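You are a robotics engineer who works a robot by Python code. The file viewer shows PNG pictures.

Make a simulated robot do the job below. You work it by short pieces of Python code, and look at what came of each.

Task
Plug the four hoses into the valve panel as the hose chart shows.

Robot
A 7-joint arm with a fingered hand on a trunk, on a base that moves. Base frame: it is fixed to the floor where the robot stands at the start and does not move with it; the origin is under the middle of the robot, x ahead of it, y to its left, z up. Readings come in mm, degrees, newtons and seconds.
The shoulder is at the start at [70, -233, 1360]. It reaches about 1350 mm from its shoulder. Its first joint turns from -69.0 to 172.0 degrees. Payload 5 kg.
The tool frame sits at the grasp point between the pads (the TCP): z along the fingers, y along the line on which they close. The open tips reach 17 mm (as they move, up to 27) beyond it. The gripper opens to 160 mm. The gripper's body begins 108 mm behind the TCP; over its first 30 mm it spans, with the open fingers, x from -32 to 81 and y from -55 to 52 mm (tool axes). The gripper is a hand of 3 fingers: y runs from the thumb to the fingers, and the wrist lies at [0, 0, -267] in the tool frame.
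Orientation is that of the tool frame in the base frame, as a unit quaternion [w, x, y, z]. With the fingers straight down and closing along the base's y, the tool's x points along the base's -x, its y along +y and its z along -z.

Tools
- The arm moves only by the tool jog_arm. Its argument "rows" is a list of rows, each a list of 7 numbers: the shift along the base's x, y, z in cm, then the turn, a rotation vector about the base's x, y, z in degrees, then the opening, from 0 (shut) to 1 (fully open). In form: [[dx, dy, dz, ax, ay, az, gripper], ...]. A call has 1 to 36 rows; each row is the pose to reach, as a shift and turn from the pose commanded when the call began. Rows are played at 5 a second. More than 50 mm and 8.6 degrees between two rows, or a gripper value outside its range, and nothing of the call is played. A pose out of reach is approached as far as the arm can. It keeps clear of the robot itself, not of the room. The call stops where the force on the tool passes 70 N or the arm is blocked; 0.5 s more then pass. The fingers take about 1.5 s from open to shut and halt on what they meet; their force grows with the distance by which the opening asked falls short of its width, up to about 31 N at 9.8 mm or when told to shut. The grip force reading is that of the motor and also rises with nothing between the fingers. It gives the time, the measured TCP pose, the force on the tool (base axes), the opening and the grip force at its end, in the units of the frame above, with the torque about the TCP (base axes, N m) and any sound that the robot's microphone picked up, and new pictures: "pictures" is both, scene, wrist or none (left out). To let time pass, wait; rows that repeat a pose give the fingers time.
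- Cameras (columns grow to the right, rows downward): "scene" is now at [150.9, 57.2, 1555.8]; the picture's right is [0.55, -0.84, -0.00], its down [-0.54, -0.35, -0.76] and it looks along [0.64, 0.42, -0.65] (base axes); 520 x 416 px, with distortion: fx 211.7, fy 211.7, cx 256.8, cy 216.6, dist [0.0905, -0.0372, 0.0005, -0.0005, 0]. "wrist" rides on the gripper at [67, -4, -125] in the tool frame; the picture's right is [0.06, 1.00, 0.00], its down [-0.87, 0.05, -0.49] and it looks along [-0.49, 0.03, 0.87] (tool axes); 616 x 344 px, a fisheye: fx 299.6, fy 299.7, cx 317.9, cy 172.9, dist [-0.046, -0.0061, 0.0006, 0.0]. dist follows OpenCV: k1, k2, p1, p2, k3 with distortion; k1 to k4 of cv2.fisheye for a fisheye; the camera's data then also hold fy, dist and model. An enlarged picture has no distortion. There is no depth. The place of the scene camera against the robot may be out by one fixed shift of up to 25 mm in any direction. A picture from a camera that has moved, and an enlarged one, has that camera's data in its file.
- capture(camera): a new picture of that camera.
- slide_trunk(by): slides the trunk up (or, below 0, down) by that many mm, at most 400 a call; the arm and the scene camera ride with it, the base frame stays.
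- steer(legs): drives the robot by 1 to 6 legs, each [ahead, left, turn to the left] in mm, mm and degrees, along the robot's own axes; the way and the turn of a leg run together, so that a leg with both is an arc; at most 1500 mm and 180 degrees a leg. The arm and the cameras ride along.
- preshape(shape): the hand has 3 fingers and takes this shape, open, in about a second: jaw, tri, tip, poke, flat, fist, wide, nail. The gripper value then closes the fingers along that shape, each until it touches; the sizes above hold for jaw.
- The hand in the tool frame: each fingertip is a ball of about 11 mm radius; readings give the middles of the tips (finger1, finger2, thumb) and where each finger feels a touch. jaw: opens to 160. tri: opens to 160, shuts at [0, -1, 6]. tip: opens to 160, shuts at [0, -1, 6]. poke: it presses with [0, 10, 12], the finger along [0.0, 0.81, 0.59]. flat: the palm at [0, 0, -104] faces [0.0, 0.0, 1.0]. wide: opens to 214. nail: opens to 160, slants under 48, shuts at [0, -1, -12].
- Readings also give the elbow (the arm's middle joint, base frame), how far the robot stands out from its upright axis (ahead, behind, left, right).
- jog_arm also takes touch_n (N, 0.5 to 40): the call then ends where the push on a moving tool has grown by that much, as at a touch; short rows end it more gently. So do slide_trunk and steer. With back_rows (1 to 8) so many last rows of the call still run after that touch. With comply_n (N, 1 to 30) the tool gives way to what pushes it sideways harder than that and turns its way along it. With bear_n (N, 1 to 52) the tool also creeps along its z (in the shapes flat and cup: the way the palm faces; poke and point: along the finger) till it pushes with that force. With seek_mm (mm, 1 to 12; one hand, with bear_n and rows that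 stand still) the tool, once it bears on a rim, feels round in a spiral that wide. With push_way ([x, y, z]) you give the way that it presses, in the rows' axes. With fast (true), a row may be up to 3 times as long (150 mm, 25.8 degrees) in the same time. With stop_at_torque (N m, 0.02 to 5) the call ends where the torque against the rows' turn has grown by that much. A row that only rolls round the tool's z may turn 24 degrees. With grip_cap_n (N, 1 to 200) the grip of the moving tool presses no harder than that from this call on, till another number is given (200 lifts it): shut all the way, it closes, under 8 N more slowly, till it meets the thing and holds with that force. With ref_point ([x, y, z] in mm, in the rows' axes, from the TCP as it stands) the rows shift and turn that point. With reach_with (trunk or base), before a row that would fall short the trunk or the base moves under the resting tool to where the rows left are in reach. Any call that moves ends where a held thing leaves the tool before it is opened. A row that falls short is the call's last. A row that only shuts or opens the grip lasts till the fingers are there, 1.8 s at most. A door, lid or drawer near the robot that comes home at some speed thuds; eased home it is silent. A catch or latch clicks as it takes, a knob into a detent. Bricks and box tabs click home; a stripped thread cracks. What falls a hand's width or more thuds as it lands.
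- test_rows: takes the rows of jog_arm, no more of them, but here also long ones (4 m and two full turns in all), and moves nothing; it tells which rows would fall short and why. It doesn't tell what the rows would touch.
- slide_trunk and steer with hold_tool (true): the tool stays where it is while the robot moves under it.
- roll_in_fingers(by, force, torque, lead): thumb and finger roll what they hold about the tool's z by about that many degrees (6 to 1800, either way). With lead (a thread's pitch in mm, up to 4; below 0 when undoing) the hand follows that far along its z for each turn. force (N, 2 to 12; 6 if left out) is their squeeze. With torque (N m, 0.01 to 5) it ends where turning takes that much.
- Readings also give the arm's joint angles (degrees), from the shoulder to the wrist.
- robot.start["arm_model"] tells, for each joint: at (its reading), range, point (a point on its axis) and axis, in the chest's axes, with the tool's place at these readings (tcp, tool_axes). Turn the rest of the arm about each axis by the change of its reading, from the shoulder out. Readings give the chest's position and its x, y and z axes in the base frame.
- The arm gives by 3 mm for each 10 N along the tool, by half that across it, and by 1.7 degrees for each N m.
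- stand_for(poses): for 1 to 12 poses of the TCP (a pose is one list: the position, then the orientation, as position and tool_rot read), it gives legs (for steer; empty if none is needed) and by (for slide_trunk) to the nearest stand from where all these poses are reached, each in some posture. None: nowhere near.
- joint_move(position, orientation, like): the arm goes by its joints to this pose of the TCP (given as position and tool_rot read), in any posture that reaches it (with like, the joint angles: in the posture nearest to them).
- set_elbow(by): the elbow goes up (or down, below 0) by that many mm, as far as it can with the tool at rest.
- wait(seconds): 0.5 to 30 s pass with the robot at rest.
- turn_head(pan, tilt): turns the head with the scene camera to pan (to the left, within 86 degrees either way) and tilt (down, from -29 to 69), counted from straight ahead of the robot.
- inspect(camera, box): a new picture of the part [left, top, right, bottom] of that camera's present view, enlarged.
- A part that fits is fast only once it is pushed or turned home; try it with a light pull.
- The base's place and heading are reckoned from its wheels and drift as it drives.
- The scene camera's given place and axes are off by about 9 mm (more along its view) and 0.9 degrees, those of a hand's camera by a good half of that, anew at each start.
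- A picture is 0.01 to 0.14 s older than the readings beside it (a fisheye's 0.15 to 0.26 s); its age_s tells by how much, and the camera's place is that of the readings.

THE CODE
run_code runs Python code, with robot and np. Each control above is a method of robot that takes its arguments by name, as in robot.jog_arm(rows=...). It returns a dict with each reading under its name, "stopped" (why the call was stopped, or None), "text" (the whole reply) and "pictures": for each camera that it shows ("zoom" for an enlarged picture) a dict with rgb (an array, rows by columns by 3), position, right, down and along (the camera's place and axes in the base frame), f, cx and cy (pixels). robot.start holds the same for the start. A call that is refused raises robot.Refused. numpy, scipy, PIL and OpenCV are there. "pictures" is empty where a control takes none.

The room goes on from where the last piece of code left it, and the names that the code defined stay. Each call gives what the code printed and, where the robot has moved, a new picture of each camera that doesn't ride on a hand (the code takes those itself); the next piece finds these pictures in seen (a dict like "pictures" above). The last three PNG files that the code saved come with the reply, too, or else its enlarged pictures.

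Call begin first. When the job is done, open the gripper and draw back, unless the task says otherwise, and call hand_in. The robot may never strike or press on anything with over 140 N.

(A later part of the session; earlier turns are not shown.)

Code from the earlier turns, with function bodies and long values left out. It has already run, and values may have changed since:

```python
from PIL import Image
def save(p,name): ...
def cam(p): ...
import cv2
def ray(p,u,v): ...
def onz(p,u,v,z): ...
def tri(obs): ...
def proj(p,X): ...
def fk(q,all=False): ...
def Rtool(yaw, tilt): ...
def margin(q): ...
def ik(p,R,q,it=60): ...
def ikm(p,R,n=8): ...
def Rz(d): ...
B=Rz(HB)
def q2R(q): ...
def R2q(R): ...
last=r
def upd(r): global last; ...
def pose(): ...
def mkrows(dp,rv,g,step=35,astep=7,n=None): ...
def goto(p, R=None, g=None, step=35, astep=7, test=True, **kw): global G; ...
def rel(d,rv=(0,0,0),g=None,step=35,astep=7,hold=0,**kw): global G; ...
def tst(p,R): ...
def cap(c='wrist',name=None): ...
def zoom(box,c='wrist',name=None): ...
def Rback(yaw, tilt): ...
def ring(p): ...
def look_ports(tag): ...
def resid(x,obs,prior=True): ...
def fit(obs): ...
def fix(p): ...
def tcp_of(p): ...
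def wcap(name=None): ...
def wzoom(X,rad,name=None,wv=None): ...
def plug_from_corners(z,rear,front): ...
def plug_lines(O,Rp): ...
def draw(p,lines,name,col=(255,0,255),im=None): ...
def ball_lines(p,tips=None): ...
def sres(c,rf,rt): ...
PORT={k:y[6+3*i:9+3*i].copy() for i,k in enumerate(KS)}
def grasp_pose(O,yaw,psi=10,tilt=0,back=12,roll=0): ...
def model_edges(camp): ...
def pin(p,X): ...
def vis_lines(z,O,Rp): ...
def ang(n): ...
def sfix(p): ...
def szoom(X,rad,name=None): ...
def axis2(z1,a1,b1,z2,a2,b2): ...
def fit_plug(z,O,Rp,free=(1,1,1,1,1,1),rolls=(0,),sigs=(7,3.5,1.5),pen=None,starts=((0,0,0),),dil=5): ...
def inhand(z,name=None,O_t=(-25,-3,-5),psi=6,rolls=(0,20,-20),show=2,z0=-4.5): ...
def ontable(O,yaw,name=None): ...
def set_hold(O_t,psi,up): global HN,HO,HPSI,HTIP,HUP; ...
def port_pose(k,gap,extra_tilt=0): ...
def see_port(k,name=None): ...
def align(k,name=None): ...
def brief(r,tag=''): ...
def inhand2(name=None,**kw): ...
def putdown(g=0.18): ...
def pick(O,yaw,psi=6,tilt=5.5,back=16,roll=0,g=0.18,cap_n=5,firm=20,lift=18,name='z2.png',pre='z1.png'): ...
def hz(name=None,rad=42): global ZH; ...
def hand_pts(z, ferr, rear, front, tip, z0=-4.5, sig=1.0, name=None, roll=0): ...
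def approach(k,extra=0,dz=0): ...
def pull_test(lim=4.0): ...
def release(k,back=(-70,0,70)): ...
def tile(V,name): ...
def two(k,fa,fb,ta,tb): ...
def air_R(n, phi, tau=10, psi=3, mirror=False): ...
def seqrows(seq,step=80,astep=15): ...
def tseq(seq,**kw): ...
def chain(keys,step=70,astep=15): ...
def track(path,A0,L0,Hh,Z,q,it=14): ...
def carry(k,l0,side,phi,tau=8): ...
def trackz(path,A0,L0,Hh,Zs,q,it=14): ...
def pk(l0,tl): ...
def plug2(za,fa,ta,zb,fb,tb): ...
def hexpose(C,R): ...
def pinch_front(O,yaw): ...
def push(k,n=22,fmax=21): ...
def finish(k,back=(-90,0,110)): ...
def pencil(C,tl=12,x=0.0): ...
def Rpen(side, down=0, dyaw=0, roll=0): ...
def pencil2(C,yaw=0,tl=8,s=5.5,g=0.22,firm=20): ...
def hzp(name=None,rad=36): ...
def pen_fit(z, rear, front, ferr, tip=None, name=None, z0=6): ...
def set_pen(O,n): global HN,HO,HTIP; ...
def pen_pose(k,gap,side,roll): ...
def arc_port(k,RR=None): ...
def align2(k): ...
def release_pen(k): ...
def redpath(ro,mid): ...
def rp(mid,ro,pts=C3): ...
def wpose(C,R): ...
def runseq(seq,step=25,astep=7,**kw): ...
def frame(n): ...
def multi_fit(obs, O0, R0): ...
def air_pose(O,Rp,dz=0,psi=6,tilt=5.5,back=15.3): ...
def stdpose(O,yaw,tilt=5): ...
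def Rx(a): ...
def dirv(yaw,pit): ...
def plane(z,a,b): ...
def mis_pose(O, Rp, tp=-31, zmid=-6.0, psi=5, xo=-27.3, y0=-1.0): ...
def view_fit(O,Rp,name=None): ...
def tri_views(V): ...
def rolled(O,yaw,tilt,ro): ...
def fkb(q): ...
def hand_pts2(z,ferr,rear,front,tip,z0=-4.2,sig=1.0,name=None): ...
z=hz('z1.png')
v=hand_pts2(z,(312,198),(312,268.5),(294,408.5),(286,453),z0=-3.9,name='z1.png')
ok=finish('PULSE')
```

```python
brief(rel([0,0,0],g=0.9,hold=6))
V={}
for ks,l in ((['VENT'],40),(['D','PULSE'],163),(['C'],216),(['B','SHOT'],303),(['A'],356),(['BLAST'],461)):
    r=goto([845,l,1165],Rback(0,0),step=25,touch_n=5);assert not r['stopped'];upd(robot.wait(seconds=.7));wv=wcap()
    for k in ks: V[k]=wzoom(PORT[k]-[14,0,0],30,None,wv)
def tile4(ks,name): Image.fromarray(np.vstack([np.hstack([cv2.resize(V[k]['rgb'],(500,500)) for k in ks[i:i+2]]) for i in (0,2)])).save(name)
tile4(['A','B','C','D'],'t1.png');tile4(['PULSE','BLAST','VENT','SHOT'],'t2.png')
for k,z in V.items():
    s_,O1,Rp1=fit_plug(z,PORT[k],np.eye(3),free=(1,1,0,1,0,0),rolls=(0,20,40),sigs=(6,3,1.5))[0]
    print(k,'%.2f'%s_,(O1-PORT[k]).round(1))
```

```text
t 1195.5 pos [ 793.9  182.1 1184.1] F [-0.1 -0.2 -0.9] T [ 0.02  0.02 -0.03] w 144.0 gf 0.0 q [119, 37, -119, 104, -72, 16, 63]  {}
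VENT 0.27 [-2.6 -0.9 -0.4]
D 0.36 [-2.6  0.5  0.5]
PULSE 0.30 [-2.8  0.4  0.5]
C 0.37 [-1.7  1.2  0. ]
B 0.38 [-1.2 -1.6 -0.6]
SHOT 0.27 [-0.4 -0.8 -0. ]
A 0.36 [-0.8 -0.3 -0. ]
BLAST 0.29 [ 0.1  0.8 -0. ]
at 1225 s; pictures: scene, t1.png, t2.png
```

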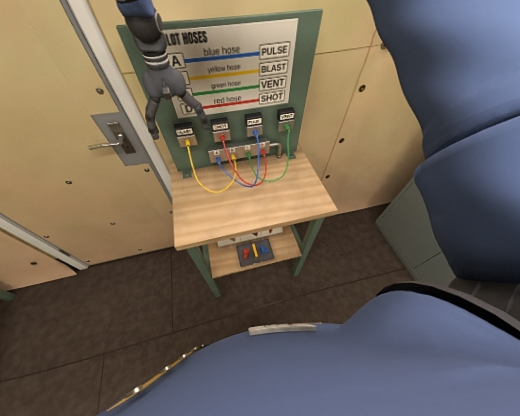

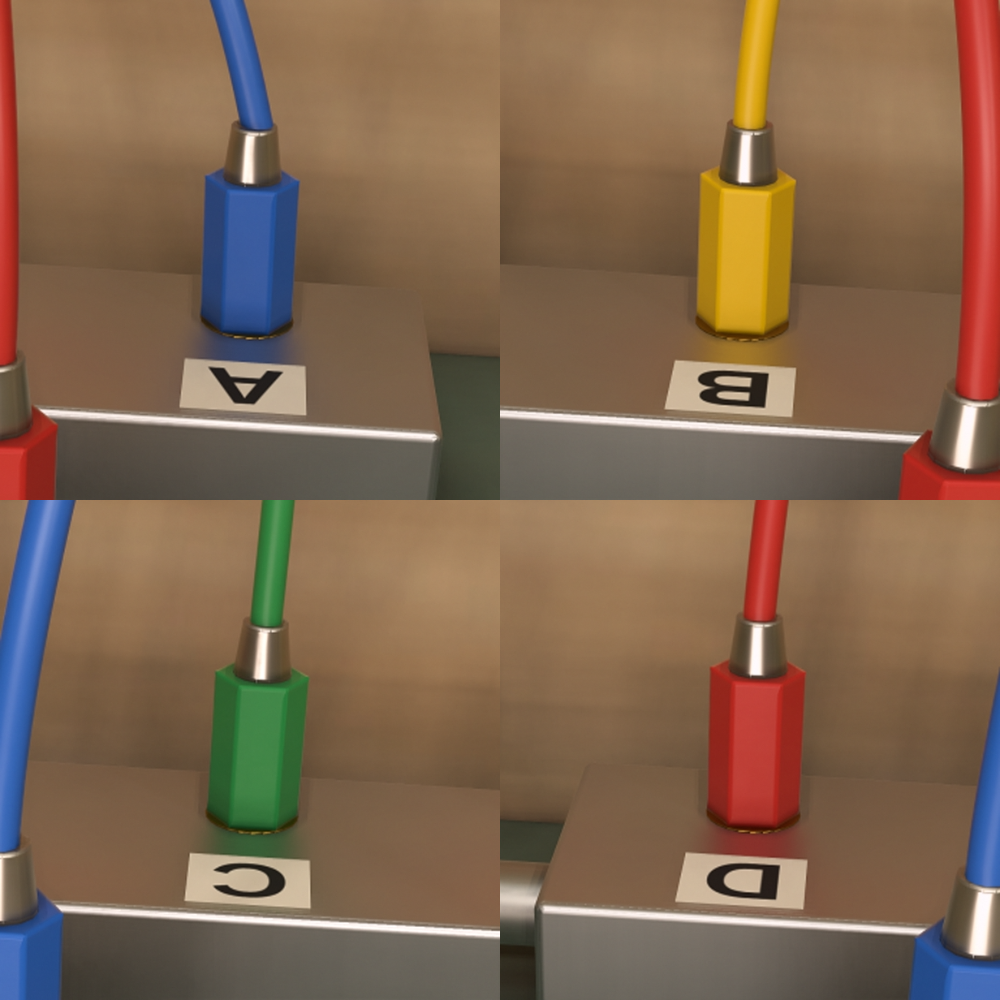

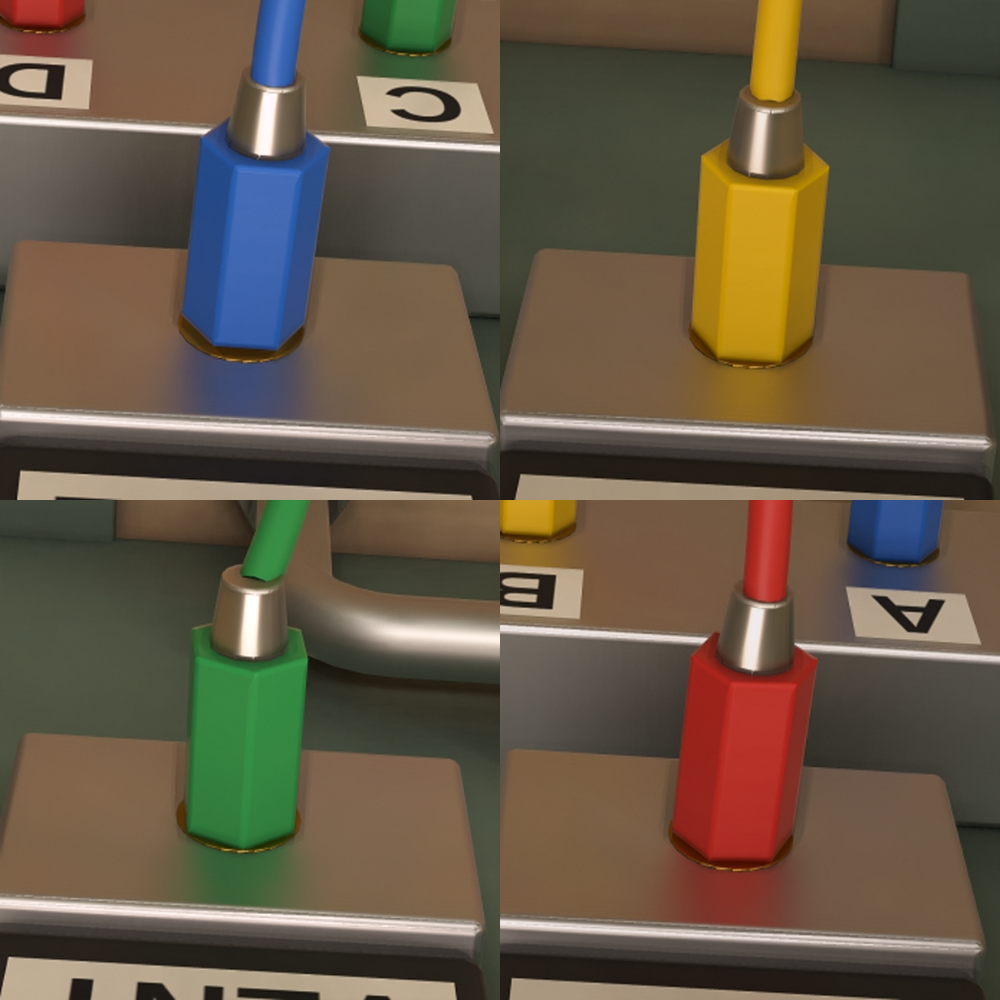

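```python
_,R=port_pose('PULSE',-15)
r=goto([800,181,1170],R,step=30);brief(rel([0,0,0],g=0.18,hold=6))
r=goto([882.7,181.5,1085],R,step=15,touch_n=4);assert not r['stopped']
r=goto([895.1,181.3,1051.9],R,step=4,touch_n=3);brief(r);assert not r['stopped']
upd(robot.wait(seconds=.5));cur=B.T@pose()[0];rel(np.array([895.1,181.3,1051.9])-cur,hold=2);brief(last);z=hz('z1.png')
```

```text
t 1231.4 pos [ 800.4  179.6 1168.1] F [-0.  -0.2 -0.2] T [-0.02  0.04  0.01] w 30.2 gf 0.1 q [120, 35, -123, 103, -69, 16, 63]  {}
 t 1239.1 pos [ 895.9  180.2 1050.9] F [ 0.  -0.7 -0.2] T [-0.03  0.04 -0.02] w 30.2 gf 0.1 q [109, 29, -126, 87, -62, 14, 56]  {}
 t 1240.3 pos [ 893.7  182.  1053.2] F [ 0.1 -0.2  0.8] T [-0.01  0.01 -0.05] w 30.2 gf 0.0 q [109, 29, -125, 88, -62, 14, 56]  {}
at 1240 s; pictures: scene, z1.png
```

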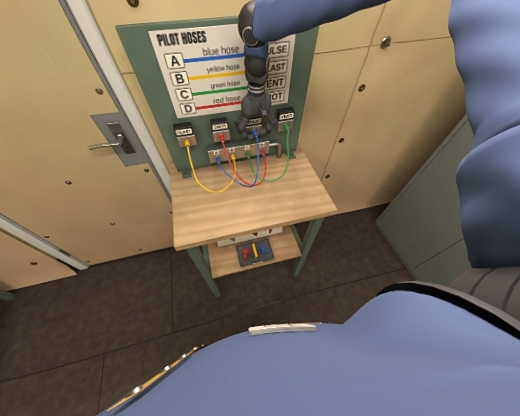

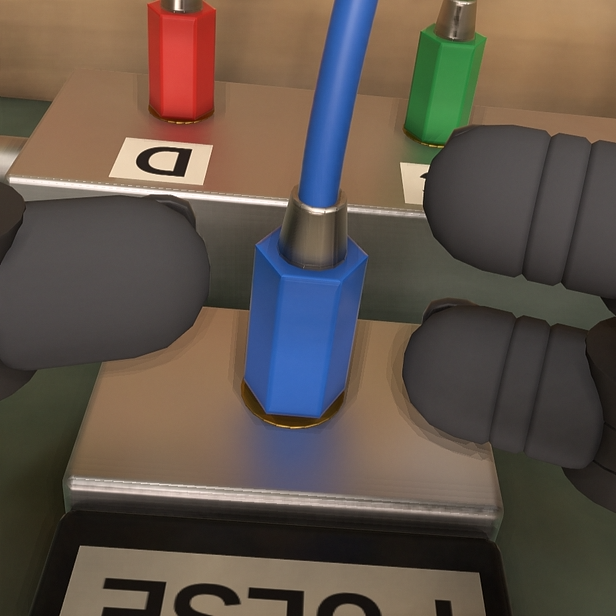

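```python
rel([1.0,0,-0.8],hold=2);brief(last)
r=rel([0,0,0],g=0,hold=5,grip_cap_n=6);brief(r)
r=rel([0,0,0],g=0,hold=4,grip_cap_n=20);brief(r);z=hz('z2.png')
for i in range(9):
    r=rel([1.0,0,0],hold=3);F=B.T@np.array(r['force']);print(i,(B.T@pose()[0]).round(1),F.round(1),r['grip_width'],r.get('heard',''),r['stopped'] or '')
    if F[0]<-16 or r['stopped'] or np.abs(F[1:]).max()>7: break
z=hz('z3.png')
ok=pull_test(4.5);print(ok)
z=release('PULSE',back=(-90,0,110))
```

```text
t 1241.0 pos [ 894.1  180.8 1053.2] F [-0.  -0.1 -0.1] T [0.01 0.02 0.  ] w 30.2 gf 0.0 q [109, 29, -125, 87, -62, 14, 56]  {}
 t 1243.4 pos [ 893.9  180.4 1053.2] F [ 0.2 -0.6  0.1] T [-0.01  0.02 -0.04] w 5.1 gf 4.4 q [109, 29, -125, 87, -62, 14, 56]  {'touch': [[9.2, 3.0, -2.8], [-12.7, 5.8, -3.9], [-3.5, -8.4, -4.0]]}
 t 1244.7 pos [ 893.9  180.5 1052.9] F [ 1.  -1.1  0.1] T [-0.01  0.06 -0.09] w 3.2 gf 19.8 q [109, 29, -125, 87, -62, 14, 56]  {'touch': [[9.9, 2.2, -2.8], [-13.2, 5.5, -3.2], [-5.2, -9.1, -2.8]]}
0 [ 893.9  180.5 1053. ] [-2.2 -0.5 -0.4] 3.2  
1 [ 894.   180.6 1053. ] [-7.3 -1.3 -0.1] 3.2  
2 [ 894.1  180.6 1052.8] [-9.9 -2.  -0.2] 3.2  
3 [ 895.   181.8 1050.9] [-11.3  -0.4   0.5] 3.0  
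4 [ 895.2  182.  1050.9] [-13.5  -0.9   0.7] 3.0  
5 [ 895.3  182.  1050.9] [-18.   -1.1   0.7] 3.0  
pull 895.3 [-15.2  -1.3   1.8]  
pull 895.3 [-10.8  -2.7  -0.7]  
pull 895.3 [-7.6 -1.  -0.4]  
pull 895.2 [-3.3 -0.3  0.6]  
pull 895.2 [ 0.1 -1.4  0.2]  
pull 895.1 [ 1.4 -0.8 -0.2]  
pull 894.9 [ 6.  -0.2 -0.1]  
True
 t 1257.2 pos [ 895.1  182.3 1051.4] F [-0.3 -0.8  0. ] T [-0.02 -0.02 -0.01] w 29.0 gf 0.0 q [109, 29, -126, 87, -62, 14, 56]  {}
 t 1258.6 pos [ 882.3  182.3 1073.4] F [ 0.  -0.8 -0.6] T [-0.02  0.02 -0.03] w 29.0 gf 0.0 q [111, 30, -125, 90, -63, 14, 57]  {}
at 1261 s; pictures: scene, z3.png, w1.png, z1.png
```

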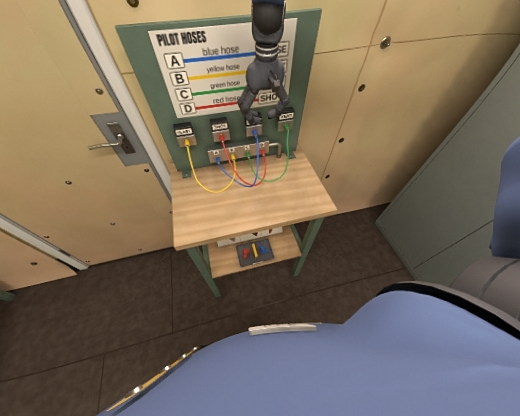

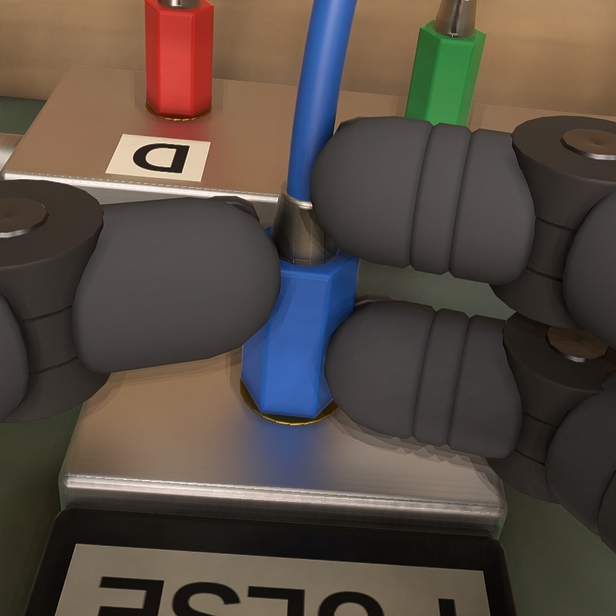

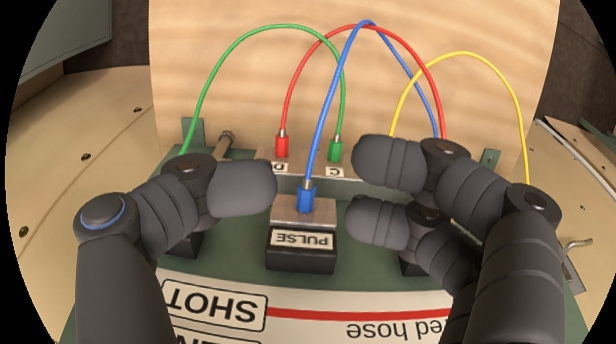

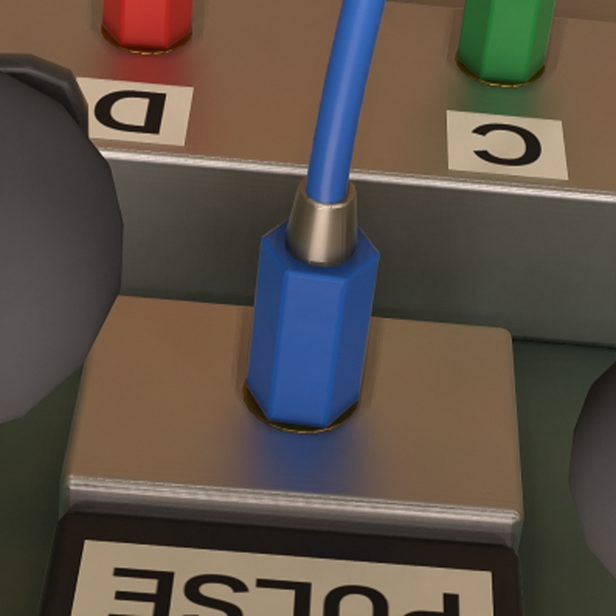

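```python
brief(rel([0,0,0],g=1.0,hold=6))
seq=[([680,120,1220],Rback(0,0)),([560,-30,1200],Rback(0,0))]
print(tseq(seq));runseq(seq,step=30)
upd(robot.wait(seconds=5));brief(last)
s=szoom([880,250,1130],330,'s.png');s2=szoom([820,250,980],220,'s2.png')
```

```text
t 1263.5 pos [ 792.9  182.  1183.2] F [-0.7 -0.  -0.5] T [-0.   -0.02 -0.02] w 159.3 gf 0.0 q [121, 36, -122, 104, -70, 17, 63]  {}
5 every row is in reach

 t 1265.0 pos [ 679.3  119.8 1222.9] F [-0.6  0.2  0. ] T [ 0.05 -0.02  0.02] w 159.3 gf 0.0 q [128, 46, -123, 117, -75, 21, 67]  {}
 t 1267.6 pos [ 560.   -30.7 1199.8] F [-0.3 -0.1  0.8] T [ 0.02 -0.04  0.03] w 159.3 gf 0.1 q [137, 66, -130, 128, -84, 17, 56]  {}
 t 1272.6 pos [ 560.   -30.8 1199.9] F [-0.5  0.  -0.9] T [ 0.02  0.04 -0.02] w 159.3 gf 0.0 q [137, 66, -130, 128, -84, 17, 56]  {}
at 1273 s; pictures: scene, s.png, s2.png
```

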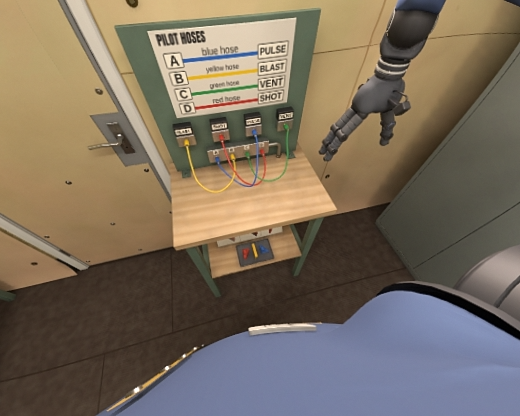

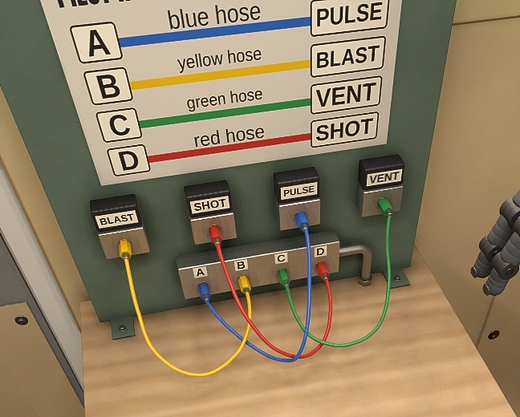

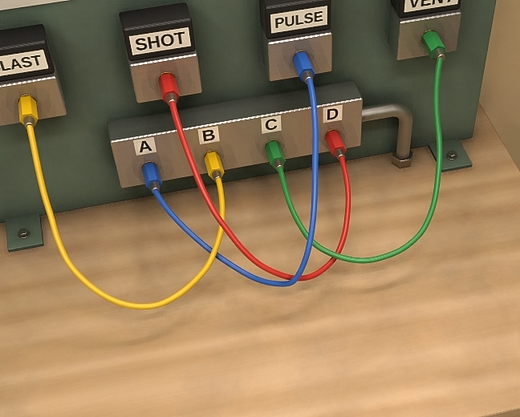

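Request:
hand_in()

```text
Handed in.
```

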